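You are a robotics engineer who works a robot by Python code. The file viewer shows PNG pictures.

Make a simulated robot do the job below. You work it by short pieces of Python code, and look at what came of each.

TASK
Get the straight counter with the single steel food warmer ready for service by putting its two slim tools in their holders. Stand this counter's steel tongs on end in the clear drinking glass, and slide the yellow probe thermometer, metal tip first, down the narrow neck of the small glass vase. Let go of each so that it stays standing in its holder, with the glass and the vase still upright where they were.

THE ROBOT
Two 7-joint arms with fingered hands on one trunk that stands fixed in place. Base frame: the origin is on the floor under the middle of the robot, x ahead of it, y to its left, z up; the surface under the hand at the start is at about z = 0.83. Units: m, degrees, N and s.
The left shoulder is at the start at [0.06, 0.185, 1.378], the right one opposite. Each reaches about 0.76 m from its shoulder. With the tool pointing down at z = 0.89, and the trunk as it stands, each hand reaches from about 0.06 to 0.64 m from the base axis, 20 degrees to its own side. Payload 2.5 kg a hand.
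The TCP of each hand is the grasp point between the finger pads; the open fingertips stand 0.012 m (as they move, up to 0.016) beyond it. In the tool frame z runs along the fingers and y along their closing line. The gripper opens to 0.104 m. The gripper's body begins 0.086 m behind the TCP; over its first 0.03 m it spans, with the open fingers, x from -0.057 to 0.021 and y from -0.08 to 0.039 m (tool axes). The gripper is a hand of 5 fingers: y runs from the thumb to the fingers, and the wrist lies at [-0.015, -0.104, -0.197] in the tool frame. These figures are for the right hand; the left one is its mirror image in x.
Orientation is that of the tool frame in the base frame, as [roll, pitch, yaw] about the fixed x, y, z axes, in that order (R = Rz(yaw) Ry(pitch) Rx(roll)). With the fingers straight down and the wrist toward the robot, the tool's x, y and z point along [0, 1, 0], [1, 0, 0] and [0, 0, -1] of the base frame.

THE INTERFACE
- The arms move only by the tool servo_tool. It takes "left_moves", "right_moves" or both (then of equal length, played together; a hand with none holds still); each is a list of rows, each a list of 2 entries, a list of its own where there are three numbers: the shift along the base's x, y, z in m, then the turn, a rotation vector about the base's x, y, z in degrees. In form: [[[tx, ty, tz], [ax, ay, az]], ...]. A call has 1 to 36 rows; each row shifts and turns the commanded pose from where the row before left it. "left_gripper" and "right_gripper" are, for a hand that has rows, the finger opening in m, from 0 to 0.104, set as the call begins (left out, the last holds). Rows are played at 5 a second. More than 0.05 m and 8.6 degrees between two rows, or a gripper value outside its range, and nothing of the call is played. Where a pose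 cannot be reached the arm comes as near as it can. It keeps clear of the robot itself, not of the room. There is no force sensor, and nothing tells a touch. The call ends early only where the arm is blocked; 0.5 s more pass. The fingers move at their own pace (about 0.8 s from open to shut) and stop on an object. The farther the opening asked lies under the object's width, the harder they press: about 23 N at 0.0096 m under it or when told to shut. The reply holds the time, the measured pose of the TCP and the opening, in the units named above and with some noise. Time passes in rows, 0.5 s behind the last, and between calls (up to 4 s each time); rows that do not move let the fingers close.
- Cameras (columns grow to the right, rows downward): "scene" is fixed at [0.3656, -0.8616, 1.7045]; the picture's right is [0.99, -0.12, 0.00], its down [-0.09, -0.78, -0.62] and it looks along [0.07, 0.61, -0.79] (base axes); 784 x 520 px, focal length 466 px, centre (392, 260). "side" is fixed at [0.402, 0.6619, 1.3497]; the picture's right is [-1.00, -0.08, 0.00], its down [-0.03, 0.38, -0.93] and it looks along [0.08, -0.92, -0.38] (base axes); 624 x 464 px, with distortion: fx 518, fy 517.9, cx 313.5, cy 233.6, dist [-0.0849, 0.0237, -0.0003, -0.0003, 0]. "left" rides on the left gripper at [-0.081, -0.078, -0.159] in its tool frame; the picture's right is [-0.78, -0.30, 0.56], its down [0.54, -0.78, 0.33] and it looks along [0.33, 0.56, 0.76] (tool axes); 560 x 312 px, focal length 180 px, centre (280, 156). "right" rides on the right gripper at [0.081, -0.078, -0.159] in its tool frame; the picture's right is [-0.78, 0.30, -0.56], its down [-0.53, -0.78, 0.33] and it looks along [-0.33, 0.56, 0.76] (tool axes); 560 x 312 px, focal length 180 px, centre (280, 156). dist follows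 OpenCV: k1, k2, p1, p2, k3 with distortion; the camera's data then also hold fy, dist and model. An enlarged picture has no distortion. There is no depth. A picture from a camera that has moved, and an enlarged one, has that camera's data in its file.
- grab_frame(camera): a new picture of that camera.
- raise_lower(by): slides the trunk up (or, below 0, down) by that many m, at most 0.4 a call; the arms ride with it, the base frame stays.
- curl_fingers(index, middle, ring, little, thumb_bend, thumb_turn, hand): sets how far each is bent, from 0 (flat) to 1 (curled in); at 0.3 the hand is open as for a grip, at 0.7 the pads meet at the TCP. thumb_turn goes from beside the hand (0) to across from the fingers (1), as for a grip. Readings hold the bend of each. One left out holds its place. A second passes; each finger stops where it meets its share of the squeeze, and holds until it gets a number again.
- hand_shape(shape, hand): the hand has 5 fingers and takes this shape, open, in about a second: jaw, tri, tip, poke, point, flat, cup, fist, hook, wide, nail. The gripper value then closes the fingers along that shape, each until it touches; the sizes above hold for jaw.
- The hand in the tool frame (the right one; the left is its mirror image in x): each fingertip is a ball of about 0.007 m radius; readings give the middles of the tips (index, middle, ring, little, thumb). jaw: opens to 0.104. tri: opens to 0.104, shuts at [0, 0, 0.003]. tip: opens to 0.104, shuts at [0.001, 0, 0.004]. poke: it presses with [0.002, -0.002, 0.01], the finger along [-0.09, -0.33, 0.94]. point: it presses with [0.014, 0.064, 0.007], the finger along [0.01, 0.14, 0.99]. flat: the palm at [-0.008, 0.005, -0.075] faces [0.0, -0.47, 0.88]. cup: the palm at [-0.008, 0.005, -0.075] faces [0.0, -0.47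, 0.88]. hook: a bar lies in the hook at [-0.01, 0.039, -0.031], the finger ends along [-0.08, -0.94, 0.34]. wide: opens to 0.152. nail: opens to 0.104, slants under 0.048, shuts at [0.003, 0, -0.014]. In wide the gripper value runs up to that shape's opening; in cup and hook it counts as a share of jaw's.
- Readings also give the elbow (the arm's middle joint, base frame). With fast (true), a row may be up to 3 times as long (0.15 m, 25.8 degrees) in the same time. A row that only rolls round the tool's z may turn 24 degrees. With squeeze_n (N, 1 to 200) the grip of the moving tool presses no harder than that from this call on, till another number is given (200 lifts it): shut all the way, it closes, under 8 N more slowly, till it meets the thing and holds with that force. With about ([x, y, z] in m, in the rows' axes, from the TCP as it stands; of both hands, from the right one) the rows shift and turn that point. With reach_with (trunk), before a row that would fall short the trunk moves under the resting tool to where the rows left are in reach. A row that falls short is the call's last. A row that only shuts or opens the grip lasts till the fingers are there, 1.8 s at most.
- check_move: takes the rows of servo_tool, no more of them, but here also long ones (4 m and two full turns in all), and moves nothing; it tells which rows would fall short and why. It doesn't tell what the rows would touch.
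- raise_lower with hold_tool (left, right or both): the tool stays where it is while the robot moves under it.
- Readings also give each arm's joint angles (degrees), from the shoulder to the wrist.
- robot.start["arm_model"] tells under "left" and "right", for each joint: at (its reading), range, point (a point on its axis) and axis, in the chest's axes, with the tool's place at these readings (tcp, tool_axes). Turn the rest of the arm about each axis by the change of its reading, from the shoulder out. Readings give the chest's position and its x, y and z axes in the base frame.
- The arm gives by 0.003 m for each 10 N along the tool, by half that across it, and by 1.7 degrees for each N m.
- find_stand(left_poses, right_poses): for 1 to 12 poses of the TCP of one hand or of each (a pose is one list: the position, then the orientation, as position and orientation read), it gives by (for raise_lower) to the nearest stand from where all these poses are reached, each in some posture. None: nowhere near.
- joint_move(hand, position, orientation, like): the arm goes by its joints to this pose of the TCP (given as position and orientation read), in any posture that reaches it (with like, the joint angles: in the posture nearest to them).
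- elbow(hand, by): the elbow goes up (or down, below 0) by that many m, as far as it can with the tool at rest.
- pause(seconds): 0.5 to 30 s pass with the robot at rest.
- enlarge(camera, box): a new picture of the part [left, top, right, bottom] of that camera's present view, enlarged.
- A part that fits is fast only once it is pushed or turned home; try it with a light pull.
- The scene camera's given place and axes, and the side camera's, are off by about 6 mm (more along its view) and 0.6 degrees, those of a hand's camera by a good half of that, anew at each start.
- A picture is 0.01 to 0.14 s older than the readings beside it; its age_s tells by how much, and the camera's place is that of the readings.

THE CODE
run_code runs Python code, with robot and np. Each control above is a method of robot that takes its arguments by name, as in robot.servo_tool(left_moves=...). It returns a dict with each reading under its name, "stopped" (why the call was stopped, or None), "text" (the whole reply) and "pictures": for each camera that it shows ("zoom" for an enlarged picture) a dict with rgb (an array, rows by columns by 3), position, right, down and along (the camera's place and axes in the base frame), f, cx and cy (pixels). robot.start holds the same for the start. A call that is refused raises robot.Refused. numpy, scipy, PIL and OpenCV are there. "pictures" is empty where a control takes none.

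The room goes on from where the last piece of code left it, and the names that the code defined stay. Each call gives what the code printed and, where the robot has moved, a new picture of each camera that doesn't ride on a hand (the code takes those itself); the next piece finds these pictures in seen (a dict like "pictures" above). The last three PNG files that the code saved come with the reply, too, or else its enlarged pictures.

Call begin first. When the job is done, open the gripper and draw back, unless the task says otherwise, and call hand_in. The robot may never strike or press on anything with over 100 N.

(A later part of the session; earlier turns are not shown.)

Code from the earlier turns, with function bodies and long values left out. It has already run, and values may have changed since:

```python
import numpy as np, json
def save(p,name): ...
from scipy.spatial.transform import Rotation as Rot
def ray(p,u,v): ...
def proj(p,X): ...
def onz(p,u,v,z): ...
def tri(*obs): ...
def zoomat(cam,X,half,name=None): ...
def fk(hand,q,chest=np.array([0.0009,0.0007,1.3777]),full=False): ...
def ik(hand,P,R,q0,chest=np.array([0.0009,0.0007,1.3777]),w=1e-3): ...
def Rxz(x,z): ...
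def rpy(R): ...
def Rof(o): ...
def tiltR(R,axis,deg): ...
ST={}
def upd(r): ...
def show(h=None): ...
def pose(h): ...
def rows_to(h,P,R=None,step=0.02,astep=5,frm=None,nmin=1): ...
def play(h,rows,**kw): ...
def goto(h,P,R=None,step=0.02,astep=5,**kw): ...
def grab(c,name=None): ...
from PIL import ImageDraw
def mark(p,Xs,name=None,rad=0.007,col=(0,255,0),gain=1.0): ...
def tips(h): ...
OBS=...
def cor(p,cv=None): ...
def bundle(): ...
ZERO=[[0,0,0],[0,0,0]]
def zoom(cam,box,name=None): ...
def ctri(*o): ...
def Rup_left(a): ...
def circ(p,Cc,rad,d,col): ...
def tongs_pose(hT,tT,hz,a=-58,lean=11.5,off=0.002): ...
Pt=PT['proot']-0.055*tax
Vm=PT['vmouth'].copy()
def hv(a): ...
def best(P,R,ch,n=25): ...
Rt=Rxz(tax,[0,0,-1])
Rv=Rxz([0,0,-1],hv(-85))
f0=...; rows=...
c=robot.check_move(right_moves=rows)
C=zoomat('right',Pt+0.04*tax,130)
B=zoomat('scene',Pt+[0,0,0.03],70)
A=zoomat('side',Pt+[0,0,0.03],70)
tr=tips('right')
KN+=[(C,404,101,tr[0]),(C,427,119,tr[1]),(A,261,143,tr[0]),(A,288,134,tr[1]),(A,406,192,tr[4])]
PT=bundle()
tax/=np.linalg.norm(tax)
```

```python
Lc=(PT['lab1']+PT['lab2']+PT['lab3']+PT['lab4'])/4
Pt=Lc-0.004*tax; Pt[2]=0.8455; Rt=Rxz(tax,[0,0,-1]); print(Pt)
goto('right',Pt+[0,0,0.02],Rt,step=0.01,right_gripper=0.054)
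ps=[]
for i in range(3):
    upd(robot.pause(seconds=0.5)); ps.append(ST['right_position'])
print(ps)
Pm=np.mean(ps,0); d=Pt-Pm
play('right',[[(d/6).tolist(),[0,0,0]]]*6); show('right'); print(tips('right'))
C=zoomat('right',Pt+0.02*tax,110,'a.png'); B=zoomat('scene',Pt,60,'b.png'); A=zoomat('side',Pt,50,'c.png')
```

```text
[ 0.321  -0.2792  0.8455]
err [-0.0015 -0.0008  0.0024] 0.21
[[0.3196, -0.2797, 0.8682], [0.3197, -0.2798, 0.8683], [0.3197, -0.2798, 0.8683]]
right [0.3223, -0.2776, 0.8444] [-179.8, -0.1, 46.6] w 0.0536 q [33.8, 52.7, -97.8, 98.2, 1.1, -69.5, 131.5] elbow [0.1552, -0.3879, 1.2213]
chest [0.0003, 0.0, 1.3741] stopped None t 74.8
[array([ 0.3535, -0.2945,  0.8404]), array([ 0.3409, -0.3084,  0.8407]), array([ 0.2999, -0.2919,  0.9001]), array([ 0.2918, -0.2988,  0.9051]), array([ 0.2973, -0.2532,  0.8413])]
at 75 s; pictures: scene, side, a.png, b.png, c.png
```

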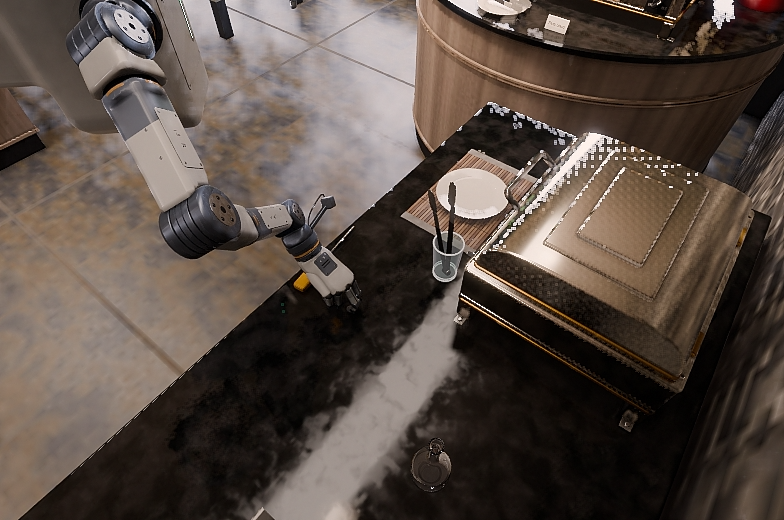

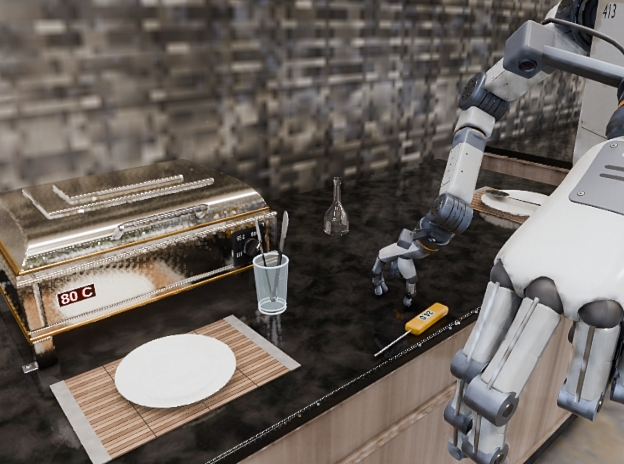

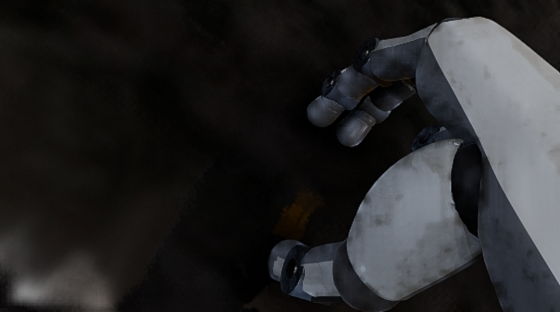

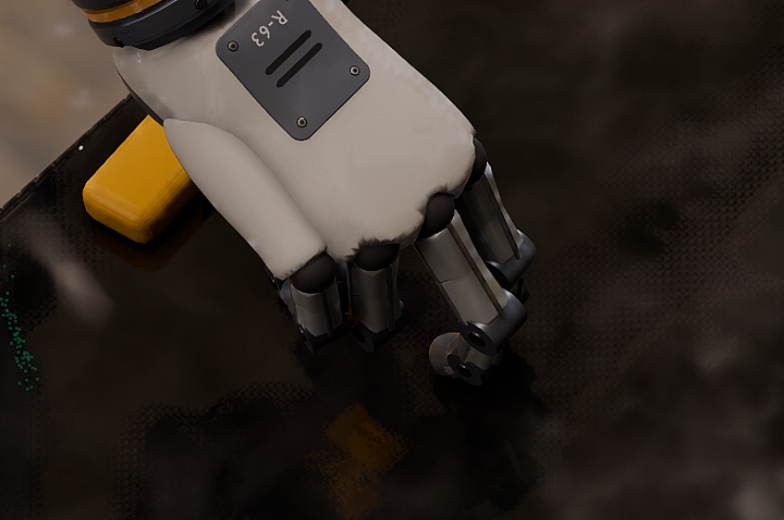

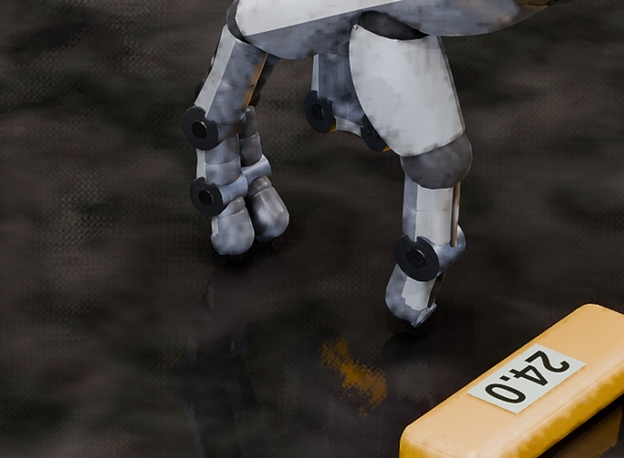

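```python
A0=zoom('side',[355,280,475,370],'a.png')
play('right',[[[0,0,0.005],[0,0,0]]]*4+[[[0,0,0.012],[0,0,0]]]*7); show('right')
A=zoom('side',[355,280,475,370],'b.png'); C=grab('right','c.png'); C['cam']='right'
```

```text
right [0.3215, -0.2786, 0.9481] [-179.9, -0.1, 46.6] w 0.0536 q [41.6, 65.9, -94.8, 122.4, 8.8, -80.8, 123.8] elbow [0.1461, -0.4219, 1.2772]
chest [0.0002, 0.0, 1.3743] stopped None t 77.4
at 77 s; pictures: scene, side, a.png, b.png, c.png
```

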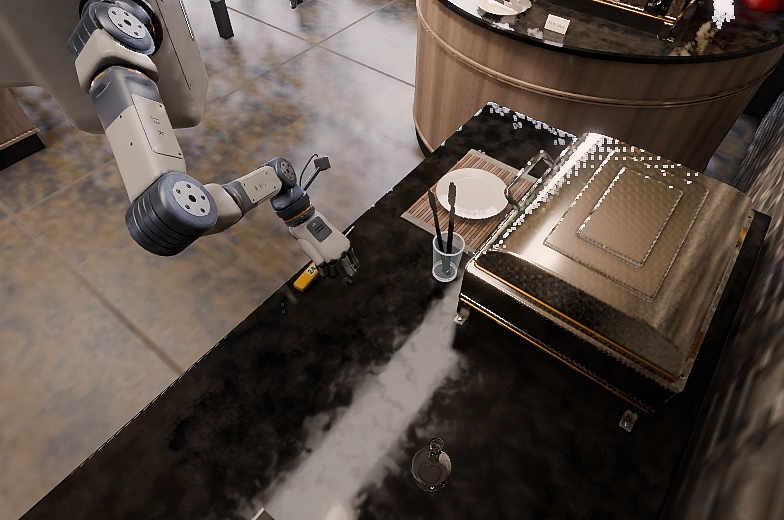

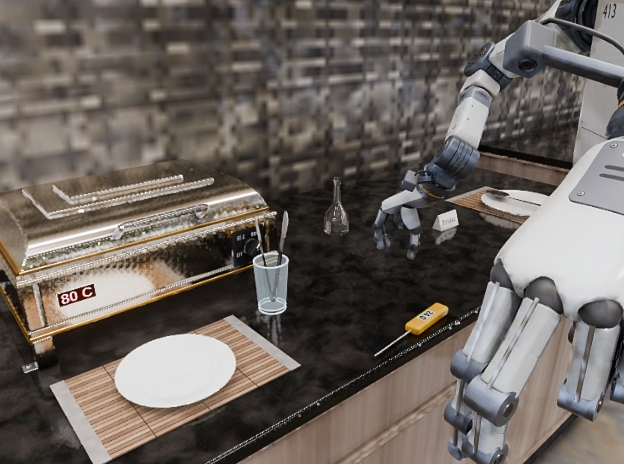

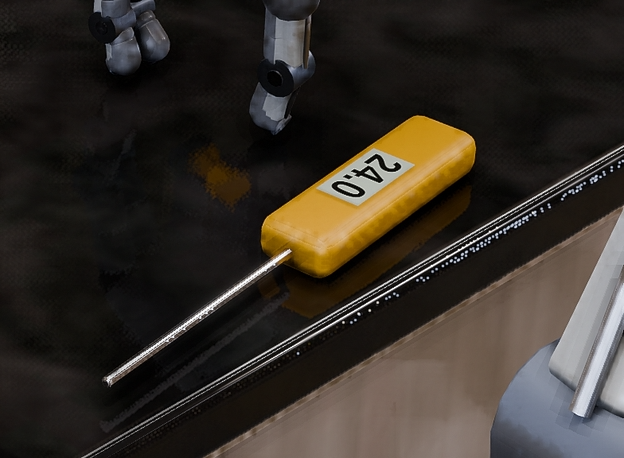

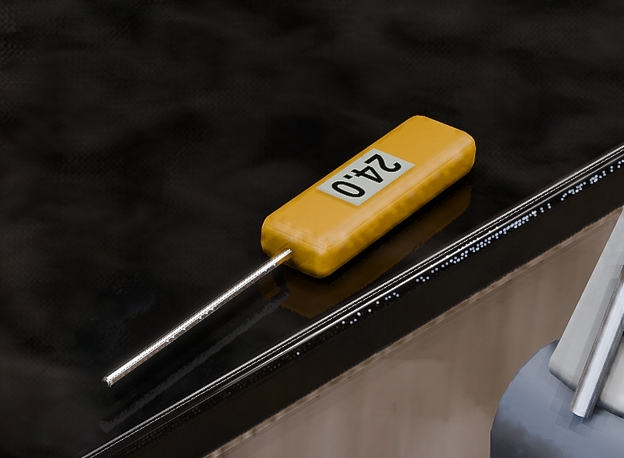

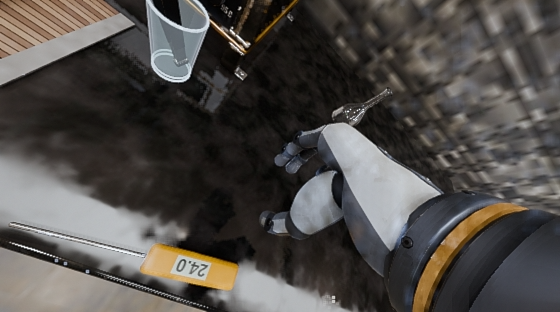

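```python
tip2=onz(cor(A),107,381,0.8407); root2=onz(cor(A),290,252,0.8407)
labs=[onz(cor(A),u,v,0.850) for u,v in [(317,188),(357,205),(415,165),(375,149)]]
Lc2=np.mean(labs,0); print(tip2,root2,Lc2,np.linalg.norm(tip2-root2))
print(ctri((A,107,381),(C,10,224)),ctri((A,290,252),(C,144,256)))
tax2=tip2-root2; tax2/=np.linalg.norm(tax2); print(tax2,np.degrees(np.arctan2(tax2[1],tax2[0])),'moved',Lc2-Lc)
print('edge',onz(cor(A),620,148,0.8315),onz(cor(A),85,455,0.8315))
Pt2=Lc2-0.004*tax2; Pt2[2]=0.8455; Rt2=Rxz(tax2,[0,0,-1])
for cz in [1.374,1.42]:
  for dz in [0,0.04,0.08]:
    q,e1,e2=ik('right',Pt2+[0,0,dz],Rt2,np.array(ST['right_joint angles']),chest=np.array([0,0,cz])); pp=fk('right',q,np.array([0,0,cz]),True)[2]
    print(cz,dz,q.round(0),round(e1,4),pp[3],pp[5])
print(robot.find_stand(right_poses=[list(Pt2)+rpy(Rt2),list(Pt2+[0,0,0.05])+rpy(Rt2)])['text'])
print(robot.check_move(right_moves=rows_to('right',Pt2+[0,0,0.05],Rt2,step=0.01)+[[[0,0,-0.01],[0,0,0]]]*5)['text'])
C2=zoom('right',[0,190,250,312],'a.png'); VR=zoomat('right',[0.455,-0.651,0.91],50,'b.png')
```

```text
[ 0.3665 -0.0711  0.8407] [ 0.2986 -0.1552  0.8407] [ 0.2675 -0.1946  0.85  ] 0.10806379183866971
(array([ 0.3662, -0.0723,  0.8398]), [0.0002, 0.0002]) (array([ 0.2985, -0.1557,  0.8403]), [0.0001, 0.0001])
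[0.6286 0.7778 0.    ] 51.056315446728696 moved [-0.0563  0.0817 -0.0001]
edge [ 0.1602 -0.2558  0.8315] [ 0.374  -0.043   0.8315]
1.374 0 [  28.   44. -102.  105.   -6.  -84.  135.] 0.0 [ 0.1543 -0.3588  1.1891] [ 0.1744 -0.1438  1.0428]
1.374 0.04 [  31.   48. -101.  116.   -5.  -90.  133.] 0.0 [ 0.1559 -0.3735  1.2049] [ 0.1744 -0.1438  1.0828]
1.374 0.08 [  33.   52. -100.  125.   -2.  -96.  130.] 0.0 [ 0.1575 -0.3852  1.22  ] [ 0.1744 -0.1438  1.1228]
1.42 0 [  25.   38. -102.   92.   -8.  -78.  138.] 0.0 [ 0.1519 -0.3375  1.216 ] [ 0.1744 -0.1438  1.0428]
1.42 0.04 [  28.   43. -102.  104.   -7.  -84.  135.] 0.0 [ 0.154  -0.3563  1.2326] [ 0.1744 -0.1438  1.0828]
1.42 0.08 [  30.   48. -101.  114.   -5.  -89.  133.] 0.0 [ 0.1556 -0.3715  1.2486] [ 0.1744 -0.1438  1.1228]
by: 0.0
every row is in reach
right fingertips at the last pose, as now bent (base frame): [[0.298, -0.213, 0.841], [0.287, -0.227, 0.841], [0.245, -0.213, 0.9], [0.237, -0.221, 0.906], [0.239, -0.176, 0.842]]
at 77 s; pictures: scene, side, a.png, b.png
```

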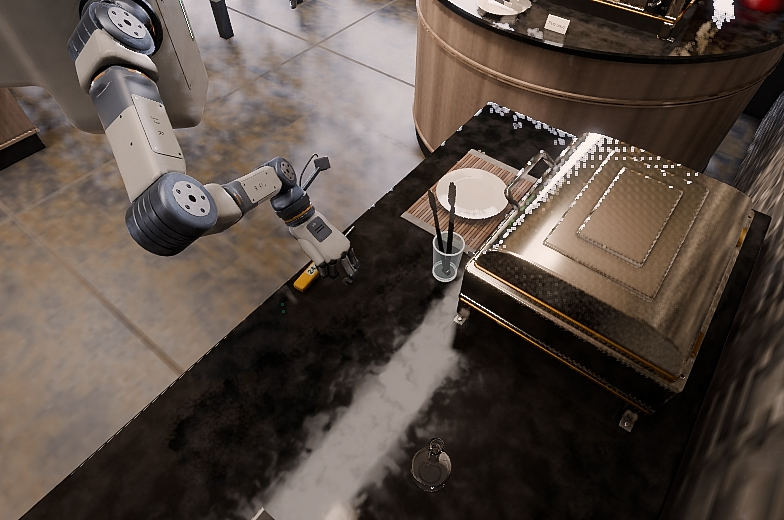

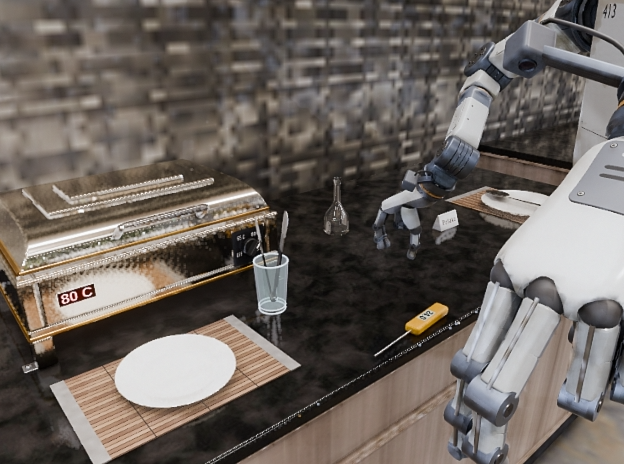

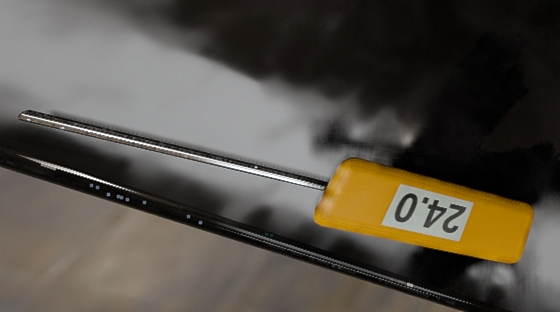

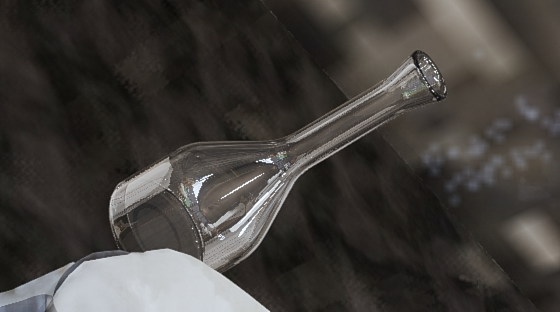

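```python
OBS['vmouth'].append((VR,429,75))
def yellow(p,box):
    a=p['rgb'].astype(int); m=(a[...,0]>110)&(a[...,0]-a[...,2]>60)&(a[...,1]>70)&(a[...,0]-a[...,1]>15)&(a[...,1]-a[...,2]>40)
    mm=np.zeros_like(m); mm[box[1]:box[3],box[0]:box[2]]=True; v,u=np.nonzero(m&mm); return len(u),(u.mean().round(1),v.mean().round(1)) if len(u) else None
ybox=[340,275,470,370]
print(yellow(grab('side'),ybox))
r=upd(robot.raise_lower(by=0.045))
goto('right',Pt2+[0,0,0.06],Rt2,step=0.012,astep=2,right_gripper=0.058); show('right')
print(yellow(grab('side'),ybox))
goto('right',Pt2+[0,0,0.03],Rt2,step=0.006,astep=2); show('right')
print(yellow(grab('side'),ybox))
C=zoomat('right',Pt2+0.02*tax2,130,'a.png'); A=zoom('side',[355,260,485,370],'b.png')
```

```text
(540, (np.float64(426.3), np.float64(319.0)))
err [-0.0012  0.0007  0.    ] 0.32
right [0.2638, -0.197, 0.9055] [179.8, 0.0, 51.3] w 0.057 q [29.3, 45.6, -102.0, 109.6, -5.8, -87.1, 134.5] elbow [0.1581, -0.3637, 1.2411]
chest [0.001, 0.0001, 1.4188] stopped None t 81.2
(547, (np.float64(426.4), np.float64(318.9)))
err [0.0004 0.0004 0.001 ] 0.28
right [0.2654, -0.1973, 0.8765] [179.9, -0.1, 51.3] w 0.057 q [27.3, 42.5, -101.6, 101.6, -7.0, -82.4, 135.8] elbow [0.1548, -0.3531, 1.228]
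chest [0.0009, 0.0001, 1.4188] stopped None t 82.7
(496, (np.float64(424.5), np.float64(320.0)))
at 83 s; pictures: scene, side, a.png, b.png
```

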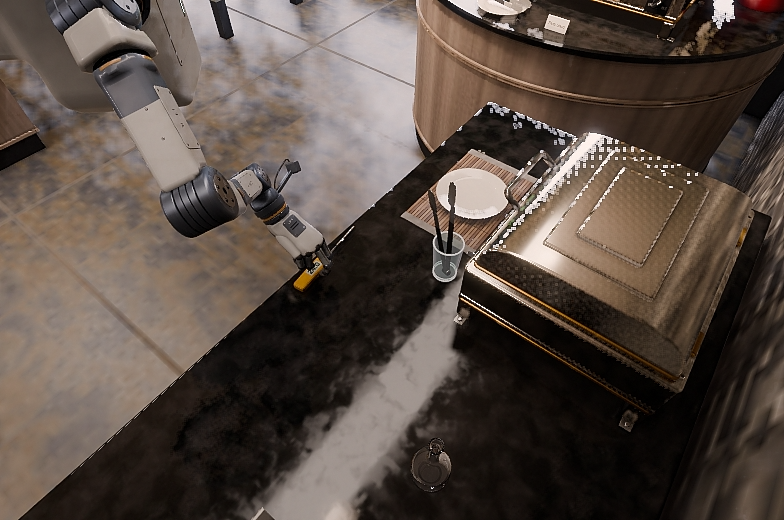

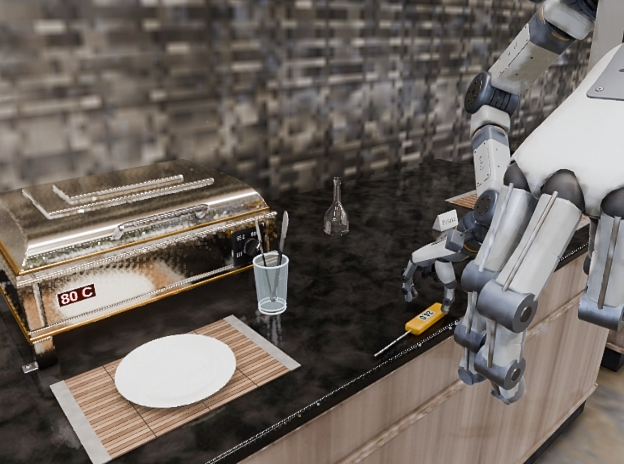

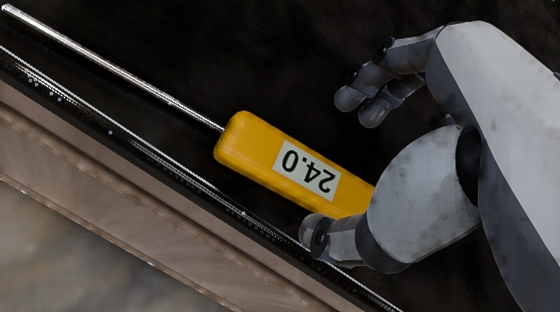

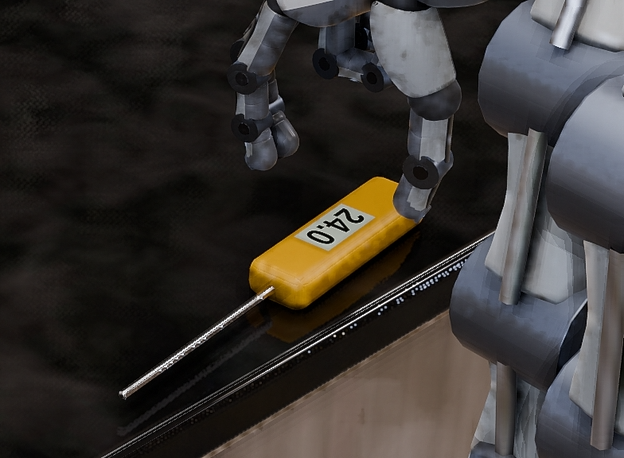

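```python
print(ctri((A,122,394),(C,3,7)),ctri((A,273,289),(C,225,130)))
d=Pt2+[0,0,0.0005]-pose('right')[0]
play('right',[[(d/8).tolist(),[0,0,0]]]*8); show('right'); print(tips('right'))
C=zoomat('right',Pt2+0.02*tax2,130,'a.png'); A=zoom('side',[355,260,485,370],'b.png')
```

```text
(array([ 0.3657, -0.0707,  0.8402]), [0.0014, 0.0014]) (array([ 0.2979, -0.1557,  0.8399]), [0.0006, 0.0006])
right [0.2645, -0.1996, 0.8459] [179.8, 0.1, 51.1] w 0.057 q [26.2, 38.7, -102.9, 92.8, -7.6, -77.9, 138.4] elbow [0.1537, -0.3401, 1.2171]
chest [0.0009, 0.0001, 1.4184] stopped None t 84.6
[array([ 0.2979, -0.2151,  0.8423]), array([ 0.2862, -0.2294,  0.8421]), array([ 0.2431, -0.2153,  0.9016]), array([ 0.2355, -0.2227,  0.9066]), array([ 0.2362, -0.1761,  0.8429])]
at 85 s; pictures: scene, side, a.png, b.png
```

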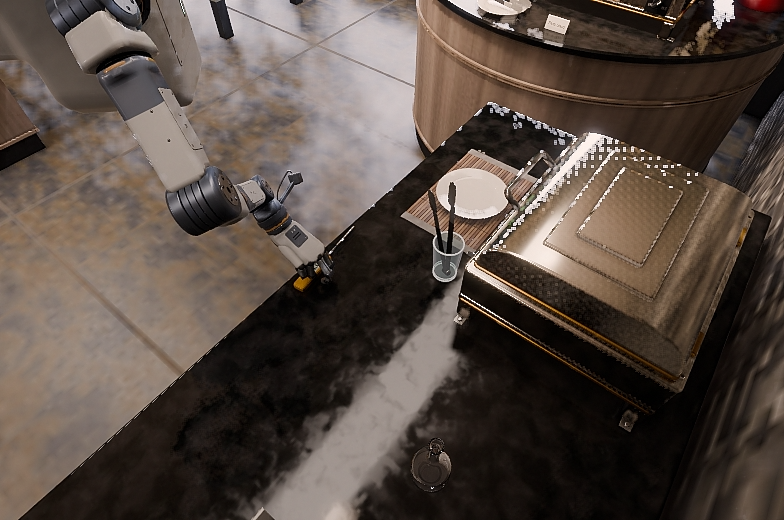

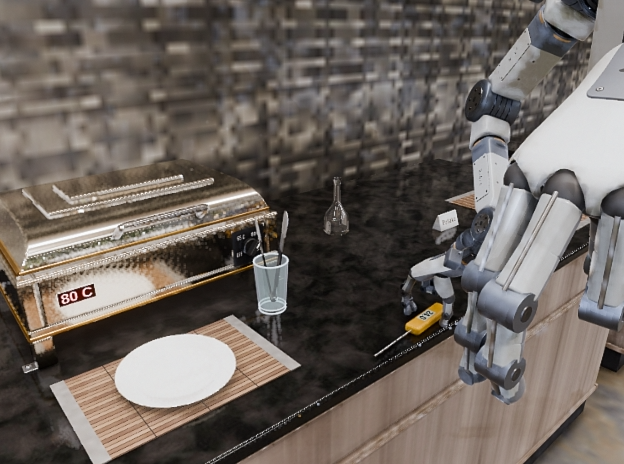

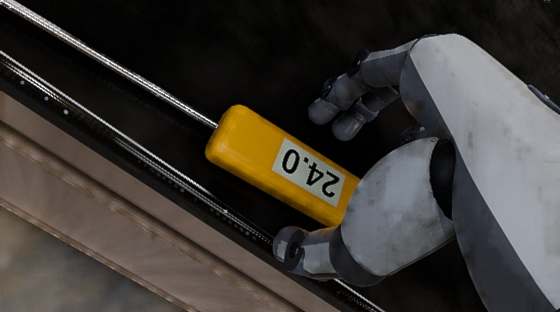

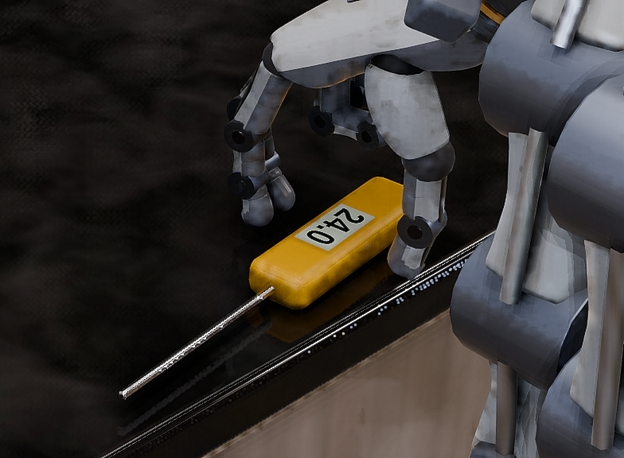

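```python
play('right',[[[0,0,-0.0007],[0,0,0]]],right_gripper=0.04,squeeze_n=6)
play('right',[ZERO]*4,right_gripper=0.0,squeeze_n=6); print(ST['right_gripper_width'],ST['right_fingertips'])
play('right',[ZERO]*2,right_gripper=0.0,squeeze_n=11); show('right'); print(ST['right_fingertips'])
C=zoomat('right',Pt2+0.02*tax2,130,'a.png'); A=zoom('side',[355,260,485,370],'b.png')
```

```text
0.026 [[0.0097, 0.0164, 0.0043], [-0.0089, 0.0166, 0.0038], [-0.0247, -0.0069, -0.0603], [-0.0361, -0.0071, -0.0657], [0.0, -0.0241, 0.0028]]
right [0.2658, -0.1989, 0.8465] [179.7, 0.1, 51.1] w 0.0237 q [26.1, 38.5, -102.9, 92.5, -7.7, -77.8, 138.5] elbow [0.1554, -0.3356, 1.2158]
chest [0.0009, 0.0001, 1.4184] stopped None t 88.3
[[0.0097, 0.0164, 0.0043], [-0.0089, 0.0166, 0.0038], [-0.0255, -0.0063, -0.0652], [-0.0367, -0.0048, -0.0698], [0.0, -0.0241, 0.0028]]
at 88 s; pictures: scene, side, a.png, b.png
```

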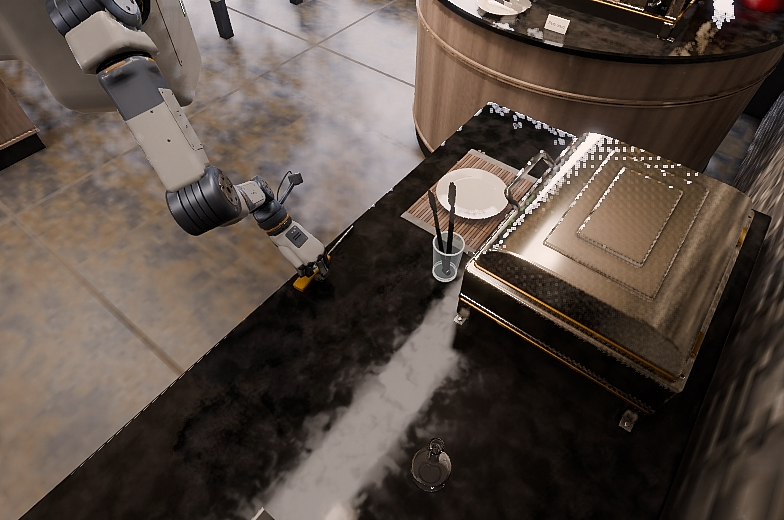

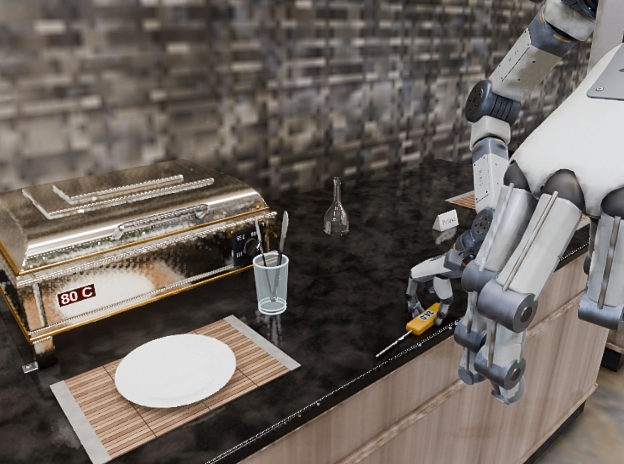

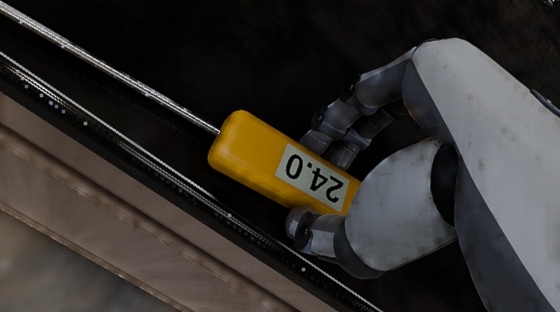

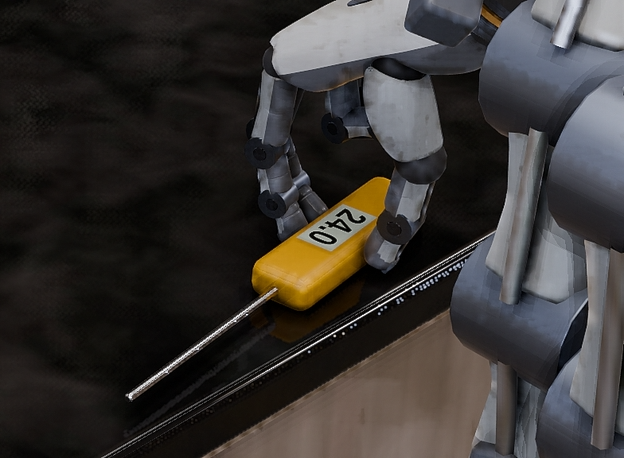

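```python
play('right',[[[0,0,0.004],[0,0,0]]]*4+[[[0.006,-0.012,0.003],[0,0,0]]]*10); show('right'); print(ST['right_fingertips'])
P,R=pose('right')
C=zoomat('right',P+0.06*tax2,150,'a.png'); A=zoomat('side',P+0.05*tax2,70,'b.png'); B=zoomat('scene',P+0.05*tax2,70,'c.png')
for p in (A,B,C): print(proj(cor(p),P+R@[0.163,-0.004,0.005]))
```

```text
right [0.325, -0.3195, 0.8909] [179.8, 0.0, 51.1] w 0.0237 q [34.8, 58.6, -99.4, 96.2, -1.9, -59.8, 129.6] elbow [0.146, -0.4065, 1.2895]
chest [0.0009, -0.0, 1.4193] stopped None t 91.6
[[0.0097, 0.0164, 0.0043], [-0.0083, 0.0169, 0.0033], [-0.0255, -0.0027, -0.0661], [-0.0367, -0.0048, -0.0698], [0.0, -0.0241, 0.0028]]
[169.5175 347.2234]
[543.8169  84.3692]
[67.0772 40.8668]
at 92 s; pictures: scene, side, a.png, b.png, c.png
```

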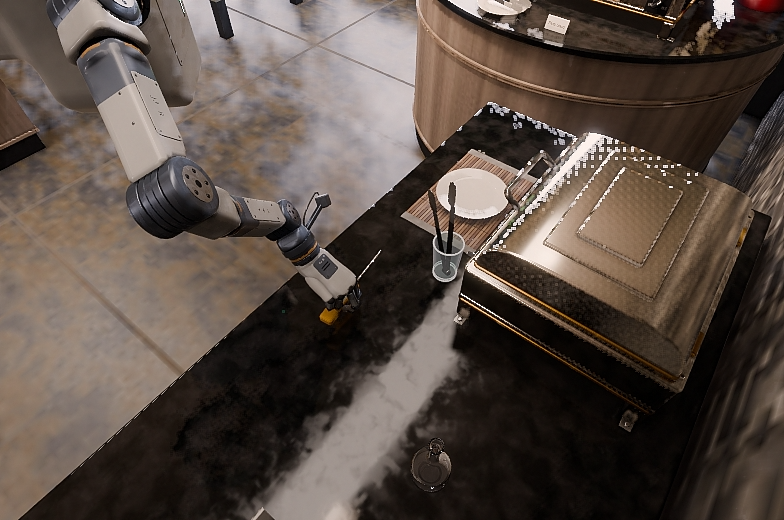

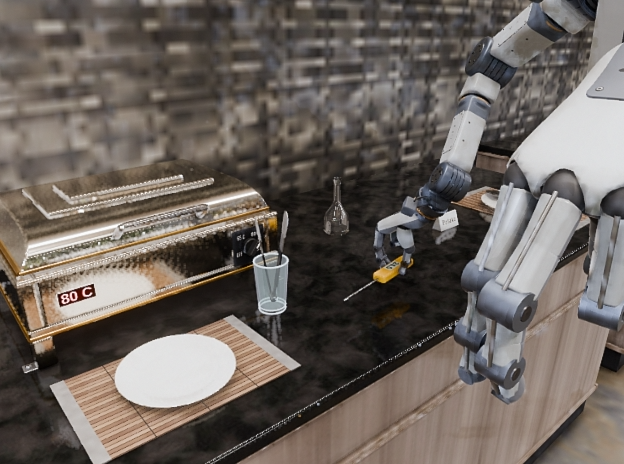

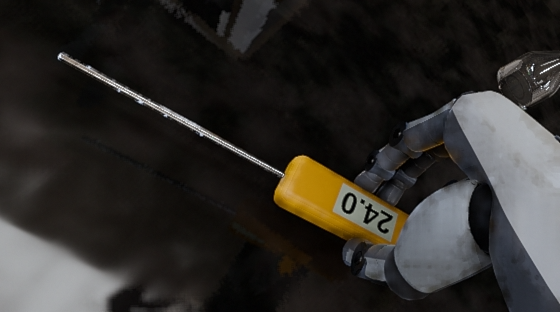

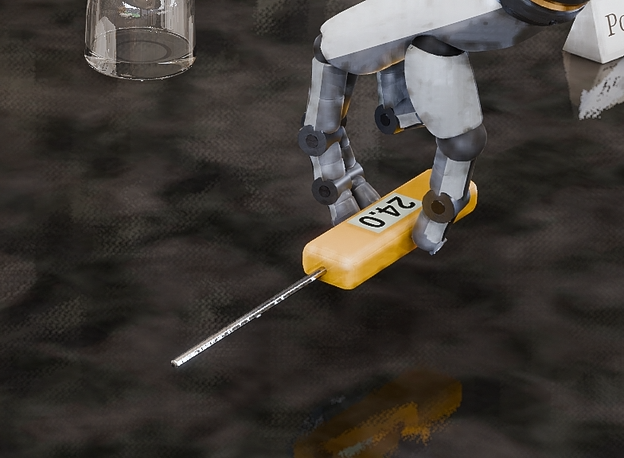

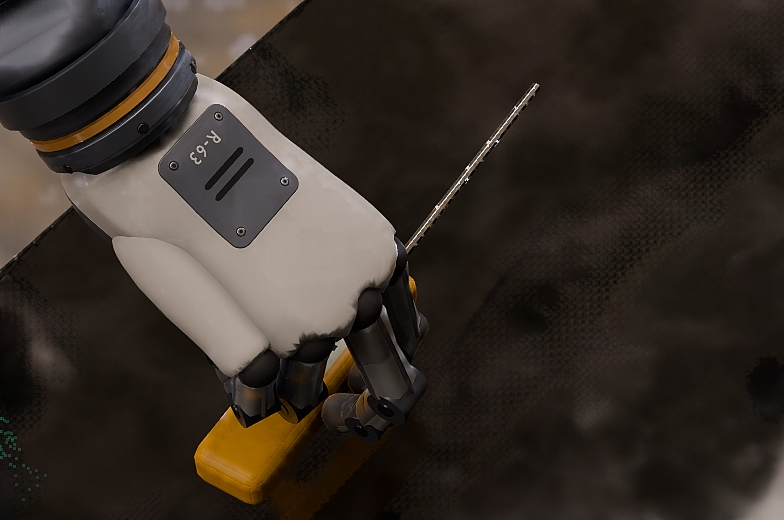

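```python
t,e=ctri((A,174,363),(B,537,85),(C,60,56)); tipT=R.T@(t-P); print(tipT,e)
t,e=ctri((A,324,271),(C,284,176)); rootT=R.T@(t-P); print(rootT,e)
Rv=Rxz([0,0,-1],hv(-85))
f0=pose('right'); rows=[]
for w in [(np.array([0.34,-0.44,1.06]),R),(np.array([0.39,-0.53,1.19]),Rv)]:
    rows+=rows_to('right',w[0],w[1],step=0.015,astep=4,frm=f0); f0=w
c=robot.check_move(right_moves=rows); print(len(rows),c['text'])
if 'every row' in c['text']:
    play('right',rows); show('right')
    if not ST['stopped']:
        r=upd(robot.raise_lower(by=-0.11)); show()
grab('right','a.png');
```

```text
[ 0.1641 -0.0084  0.0106] [0.0007, 0.0009, 0.0013]
[ 0.0542 -0.004   0.0095] [0.0006, 0.0006]
Traceback (most recent call last):
  File "code41", line 8, in <module>
    c=robot.check_move(right_moves=rows); print(len(rows),c['text'])
Refused: the rows must be a list of 1 to 36 entries
at 92 s; pictures: none, as the robot has not moved
```

```python
f0=pose('right'); rows=[]; big=[]
for w in [(np.array([0.34,-0.44,1.06]),R),(np.array([0.39,-0.53,1.19]),Rv)]:
    rows.append(rows_to('right',w[0],w[1],step=0.015,astep=4,frm=f0)); big+=rows_to('right',w[0],w[1],step=0.04,astep=8,frm=f0); f0=w
c=robot.check_move(right_moves=big); print(c['text'])
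if 'every row' in c['text']:
    play('right',rows[0])
    if not ST['stopped']: play('right',rows[1])
    show('right')
    if not ST['stopped']:
        r=upd(robot.raise_lower(by=-0.11)); show()
grab('right','a.png');
```

```text
every row is in reach
right fingertips at the last pose, as now bent (base frame): [[0.406, -0.532, 1.181], [0.407, -0.532, 1.199], [0.38, -0.464, 1.215], [0.379, -0.46, 1.227], [0.366, -0.534, 1.19]]
right [0.3911, -0.5287, 1.1904] [-12.4, 89.9, -97.5] w 0.0236 q [47.3, 81.0, -93.2, 109.5, -28.3, -87.0, 39.3] elbow [0.1076, -0.4494, 1.3787]
chest [0.0009, -0.0, 1.419] stopped None t 100.2
left [0.3087, 0.4372, 1.1047] [-179.9, 0.0, 132.0] w 0.0816 q [59.7, 116.4, -70.5, 132.3, 57.6, -60.2, 74.0] elbow [-0.025, 0.4388, 1.3646]
right [0.3899, -0.53, 1.0811] [75.6, 89.9, -9.5] w 0.0236 q [53.6, 81.1, -100.1, 109.7, -27.6, -87.5, 40.2] elbow [0.1069, -0.4493, 1.2687]
chest [0.0006, -0.0001, 1.3102] stopped None t 102.1
at 102 s; pictures: scene, side, a.png
```

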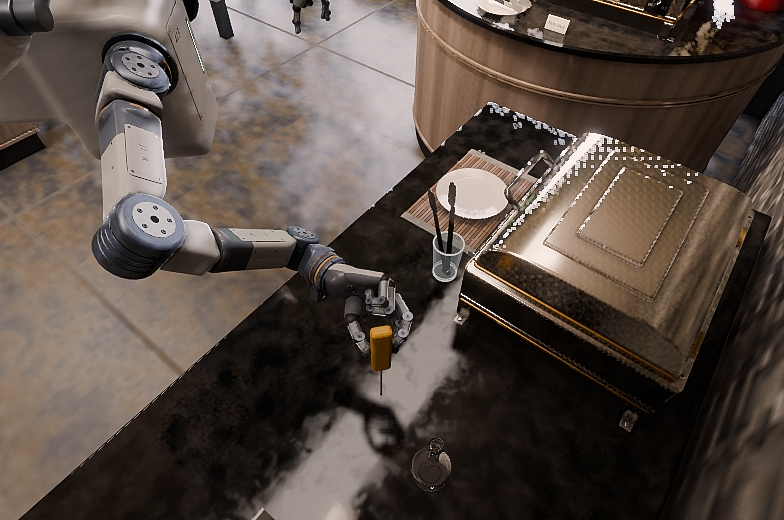

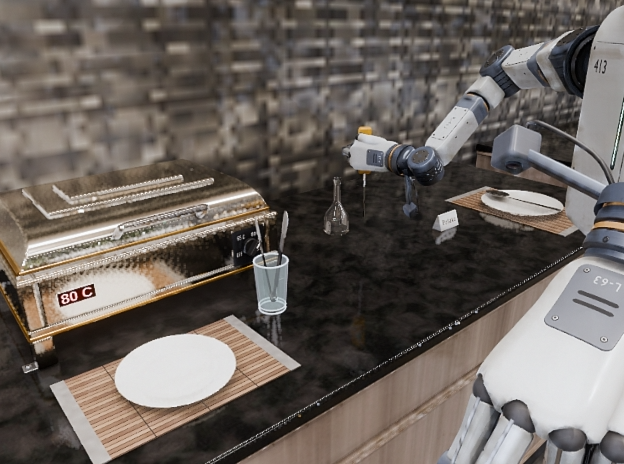

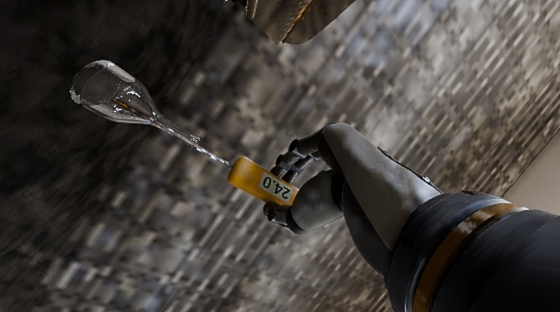

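```python
Vm,e=ctri(*OBS['vmouth']); print(Vm,e)
def thermo_pose(tipT,rootT,tipW,a=-85):
    def fr(x,z):
        x=x/np.linalg.norm(x); z=z-x*(x@z); z/=np.linalg.norm(z); return np.c_[x,np.cross(z,x),z]
    Rr=fr(np.array([0,0,-1.]),hv(a))@fr(tipT-rootT,np.array([0,0,1.])).T
    return np.array(tipW)-Rr@tipT,Rr
Pv,Rv=thermo_pose(tipT,rootT,Vm+[0,0,0.022]); print(Pv)
P,R=pose('right')
goto('right',[P[0],P[1],Pv[2]+0.005],Rv,step=0.015)
goto('right',Pv,Rv,step=0.012); show('right'); print(ST['right_fingertips'])
def look(X,hs=(45,45,60),gain=1.4):
    P,R=pose('right')
    A=zoomat('side',X,hs[0]); B=zoomat('scene',X,hs[1]); C=zoomat('right',X,hs[2])
    for p,n in [(A,'a.png'),(B,'b.png'),(C,'c.png')]:
        a=(255*(p['rgb']/255.)**(1/gain)).astype(np.uint8); save(a,n)
        print(p['cam'],'tip',proj(cor(p),P+R@tipT).round(0),'root',proj(cor(p),P+R@rootT).round(0),'mouth',proj(cor(p),Vm).round(0))
    return A,B,C
A,B,C=look(Vm+[0,0,0.05],(50,50,85))
```

```text
[ 0.4541 -0.6517  0.9807] [0.0013, 0.0016, 0.0026]
[ 0.4551 -0.6426  1.1671]
err [-0.0001  0.0007 -0.0002] 0.2
err [ 0.0012 -0.0005 -0.001 ] 0.19
right [0.4563, -0.6431, 1.1661] [103.3, 87.6, 18.1] w 0.0222 q [61.3, 85.2, -86.3, 88.9, -21.1, -56.8, 33.2] elbow [0.0977, -0.4505, 1.2906]
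chest [0.0005, -0.0001, 1.3102] stopped None t 106.7
[[0.0078, 0.0149, 0.0041], [-0.0088, 0.0171, 0.0039], [-0.0255, -0.0027, -0.0661], [-0.0367, -0.0048, -0.0698], [-0.0005, -0.0237, 0.0032]]
side tip [325. 317.] root [329.  55.] mouth [327. 365.]
scene tip [404. 361.] root [454. 151.] mouth [388. 393.]
right tip [177.  96.] root [573. 309.] mouth [70. 42.]
at 107 s; pictures: scene, side, a.png, b.png, c.png
```

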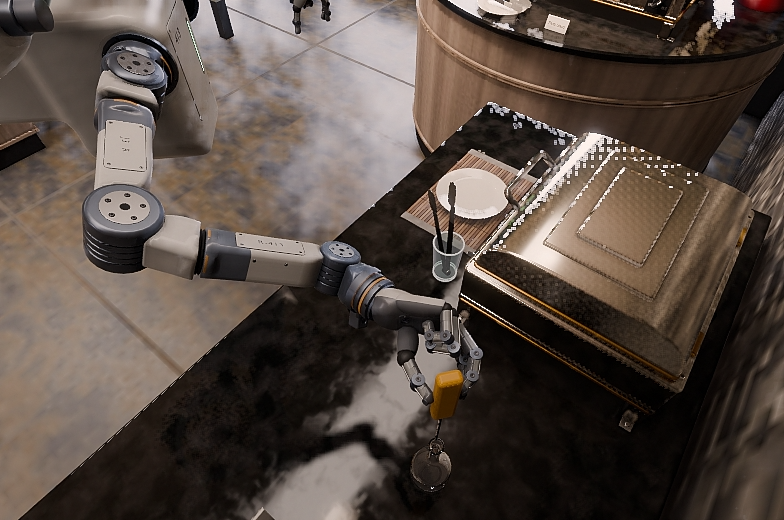

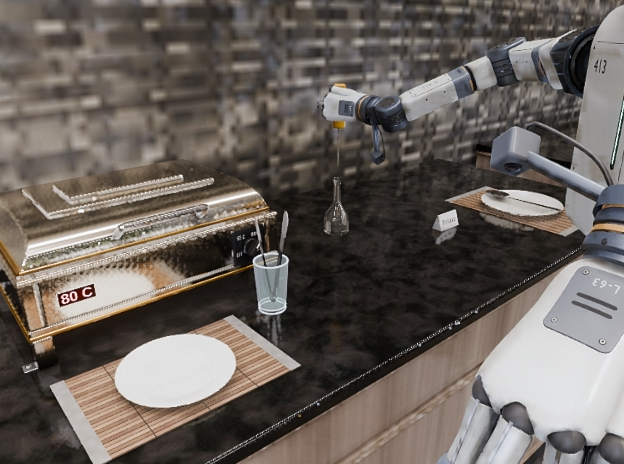

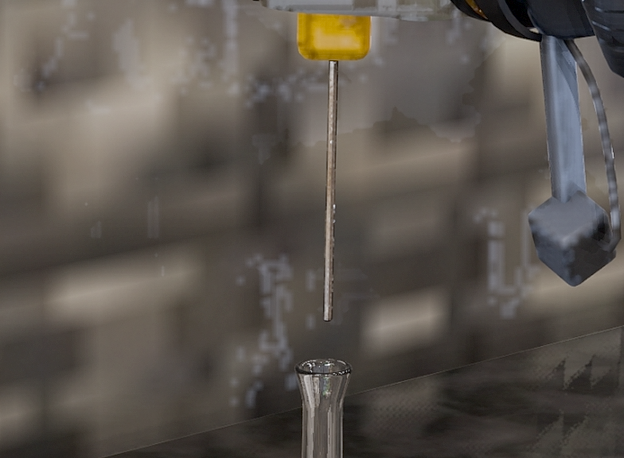

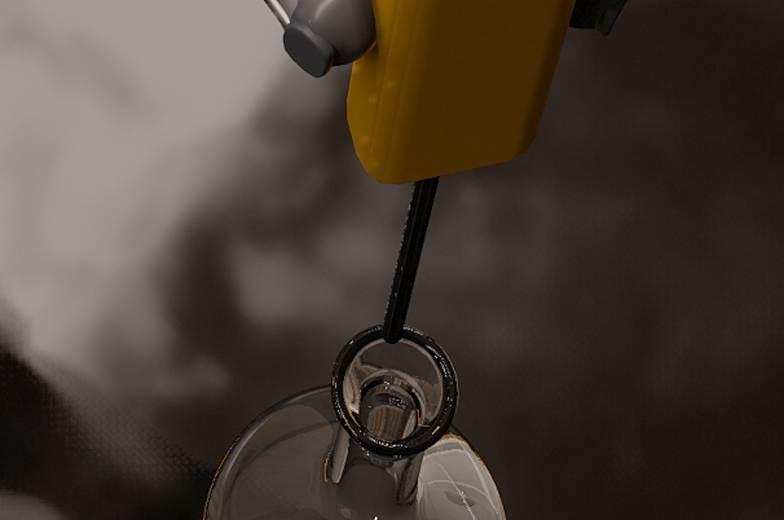

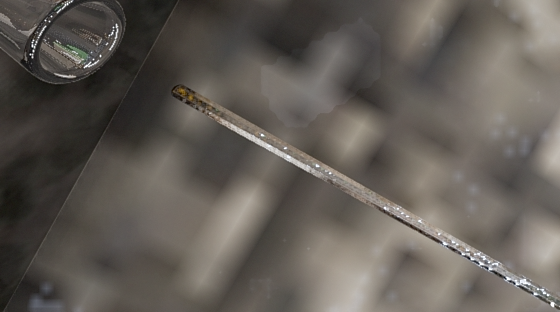

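```python
P,R=pose('right')
t,e=ctri((A,328,320),(B,393,335),(C,179,93)); print('tip',t,e)
m,e=ctri((A,324,368),(B,395,391),(C,76,38)); print('mouth',m,e, 'diff',t-m)
print(ctri((A,328,320),(B,393,335))[0]-ctri((A,324,368),(B,395,391))[0])
# probe direction from the planes of the three views
def plane(p,a,b):
    q=cor(p); n=np.cross(ray(q,*a)[1],ray(q,*b)[1]); return n/np.linalg.norm(n)
N=np.array([plane(A,(328,320),(333,62)),plane(B,(393,335),(426,180)),plane(C,(179,93),(558,301))])
u,s,vt=np.linalg.svd(N); dd=vt[2]*np.sign(vt[2][2]); print('up dir',dd,s)
tipT=R.T@(t-P); rootT=R.T@(t+0.109*dd-P); Vm=m; print(tipT,rootT)
Pv,Rv=thermo_pose(tipT,rootT,Vm+[0,0,0.006]); print(Pv-P,np.degrees(Rot.from_matrix(Rv@R.T).as_rotvec()))
goto('right',Pv,Rv,step=0.004,astep=1)
A,B,C=look(Vm+[0,0,0.005],(35,40,50))
```

```text
tip [ 0.4539 -0.6477  1.0026] [0.0011, 0.0003, 0.001]
mouth [ 0.4554 -0.6513  0.9801] [0.0006, 0.0001, 0.0006] diff [-0.0015  0.0036  0.0224]
[-0.0014  0.0038  0.022 ]
up dir [-0.0055 -0.0042  1.    ] [1.6181 0.618  0.0043]
[ 0.1633 -0.0094  0.006 ] [ 0.0543 -0.0056  0.0053]
[ 0.0024 -0.0029 -0.0165] [-0.239   0.3135  0.1913]
err [-0.     -0.0006 -0.0004] 0.42
side tip [326. 257.] root [ 335. -110.] mouth [329. 275.]
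scene tip [424. 327.] root [482.  76.] mouth [415. 338.]
right tip [328. 170.] root [1002.  540.] mouth [278. 149.]
at 108 s; pictures: scene, side, a.png, b.png, c.png
```

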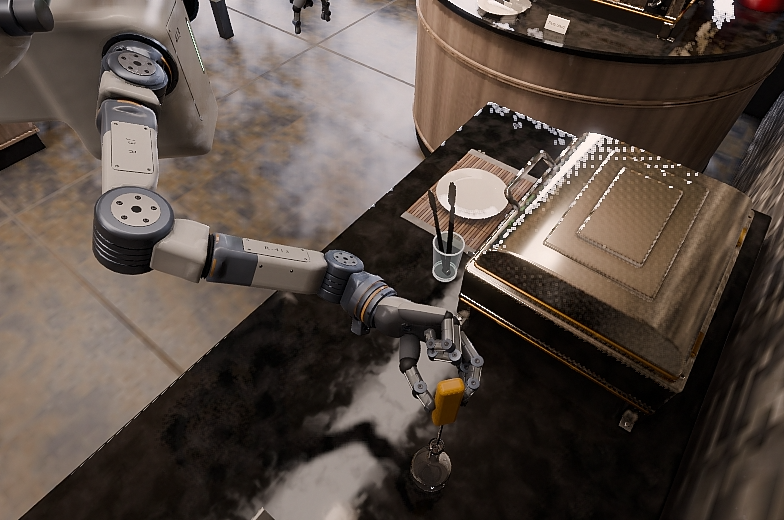

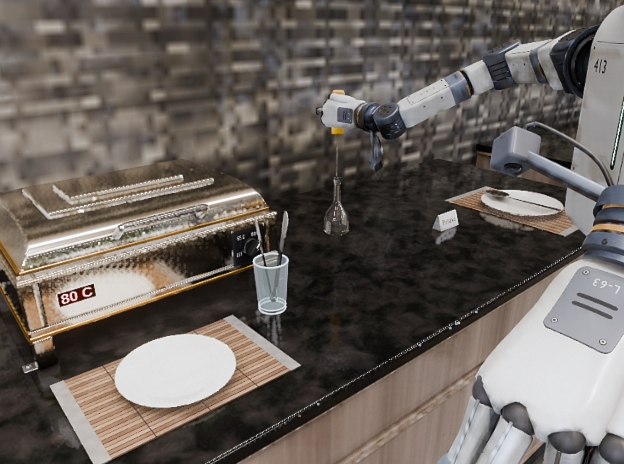

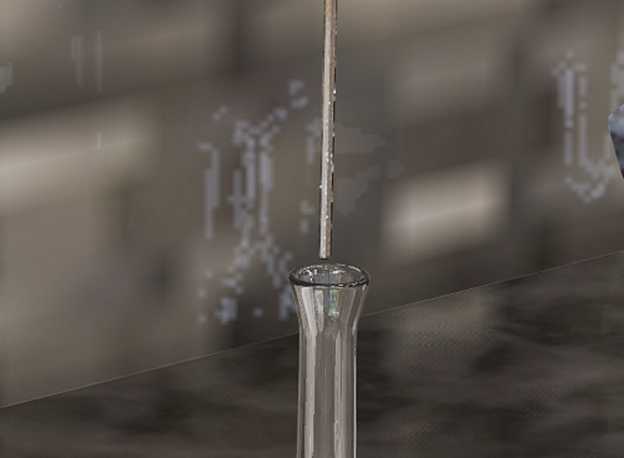

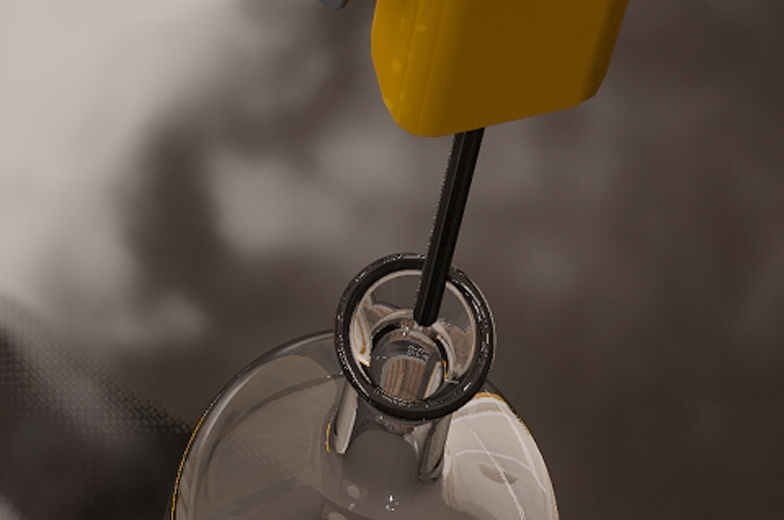

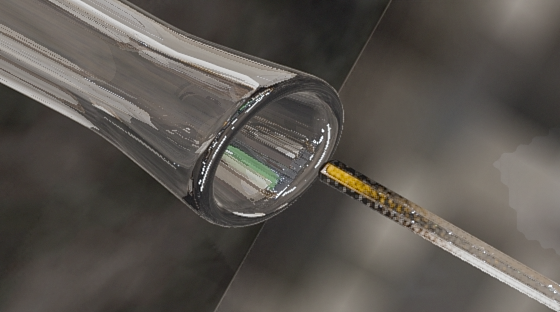

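```python
t,e=ctri((A,325,258),(B,425,316),(C,327,171)); m,e2=ctri((A,329,276),(B,415,337),(C,268,150)); print(t-m,e,e2)
d=-(t-m); d[2]=0
play('right',[[(d/2+[0,0,-0.002]).tolist(),[0,0,0]]]*2+[[[0,0,-0.004],[0,0,0]]]*8); show('right')
A,B,C=look(Vm+[0,0,-0.005],(45,40,70))
```

```text
[0.0012 0.0009 0.0062] [0.0004, 0.0005, 0.0008] [0.0003, 0.0003, 0.0006]
right [0.4565, -0.6477, 1.1133] [97.5, 87.7, 12.7] w 0.0222 q [55.3, 79.3, -88.8, 80.6, -27.4, -57.8, 43.6] elbow [0.1187, -0.4495, 1.2685]
chest [0.0006, -0.0001, 1.3102] stopped None t 110.4
side tip [335. 314.] root [341.  31.] mouth [332. 238.]
scene tip [394. 383.] root [445. 156.] mouth [415. 312.]
right tip [160. 100.] root [648. 368.] mouth [326. 179.]
at 110 s; pictures: scene, side, a.png, b.png, c.png
```

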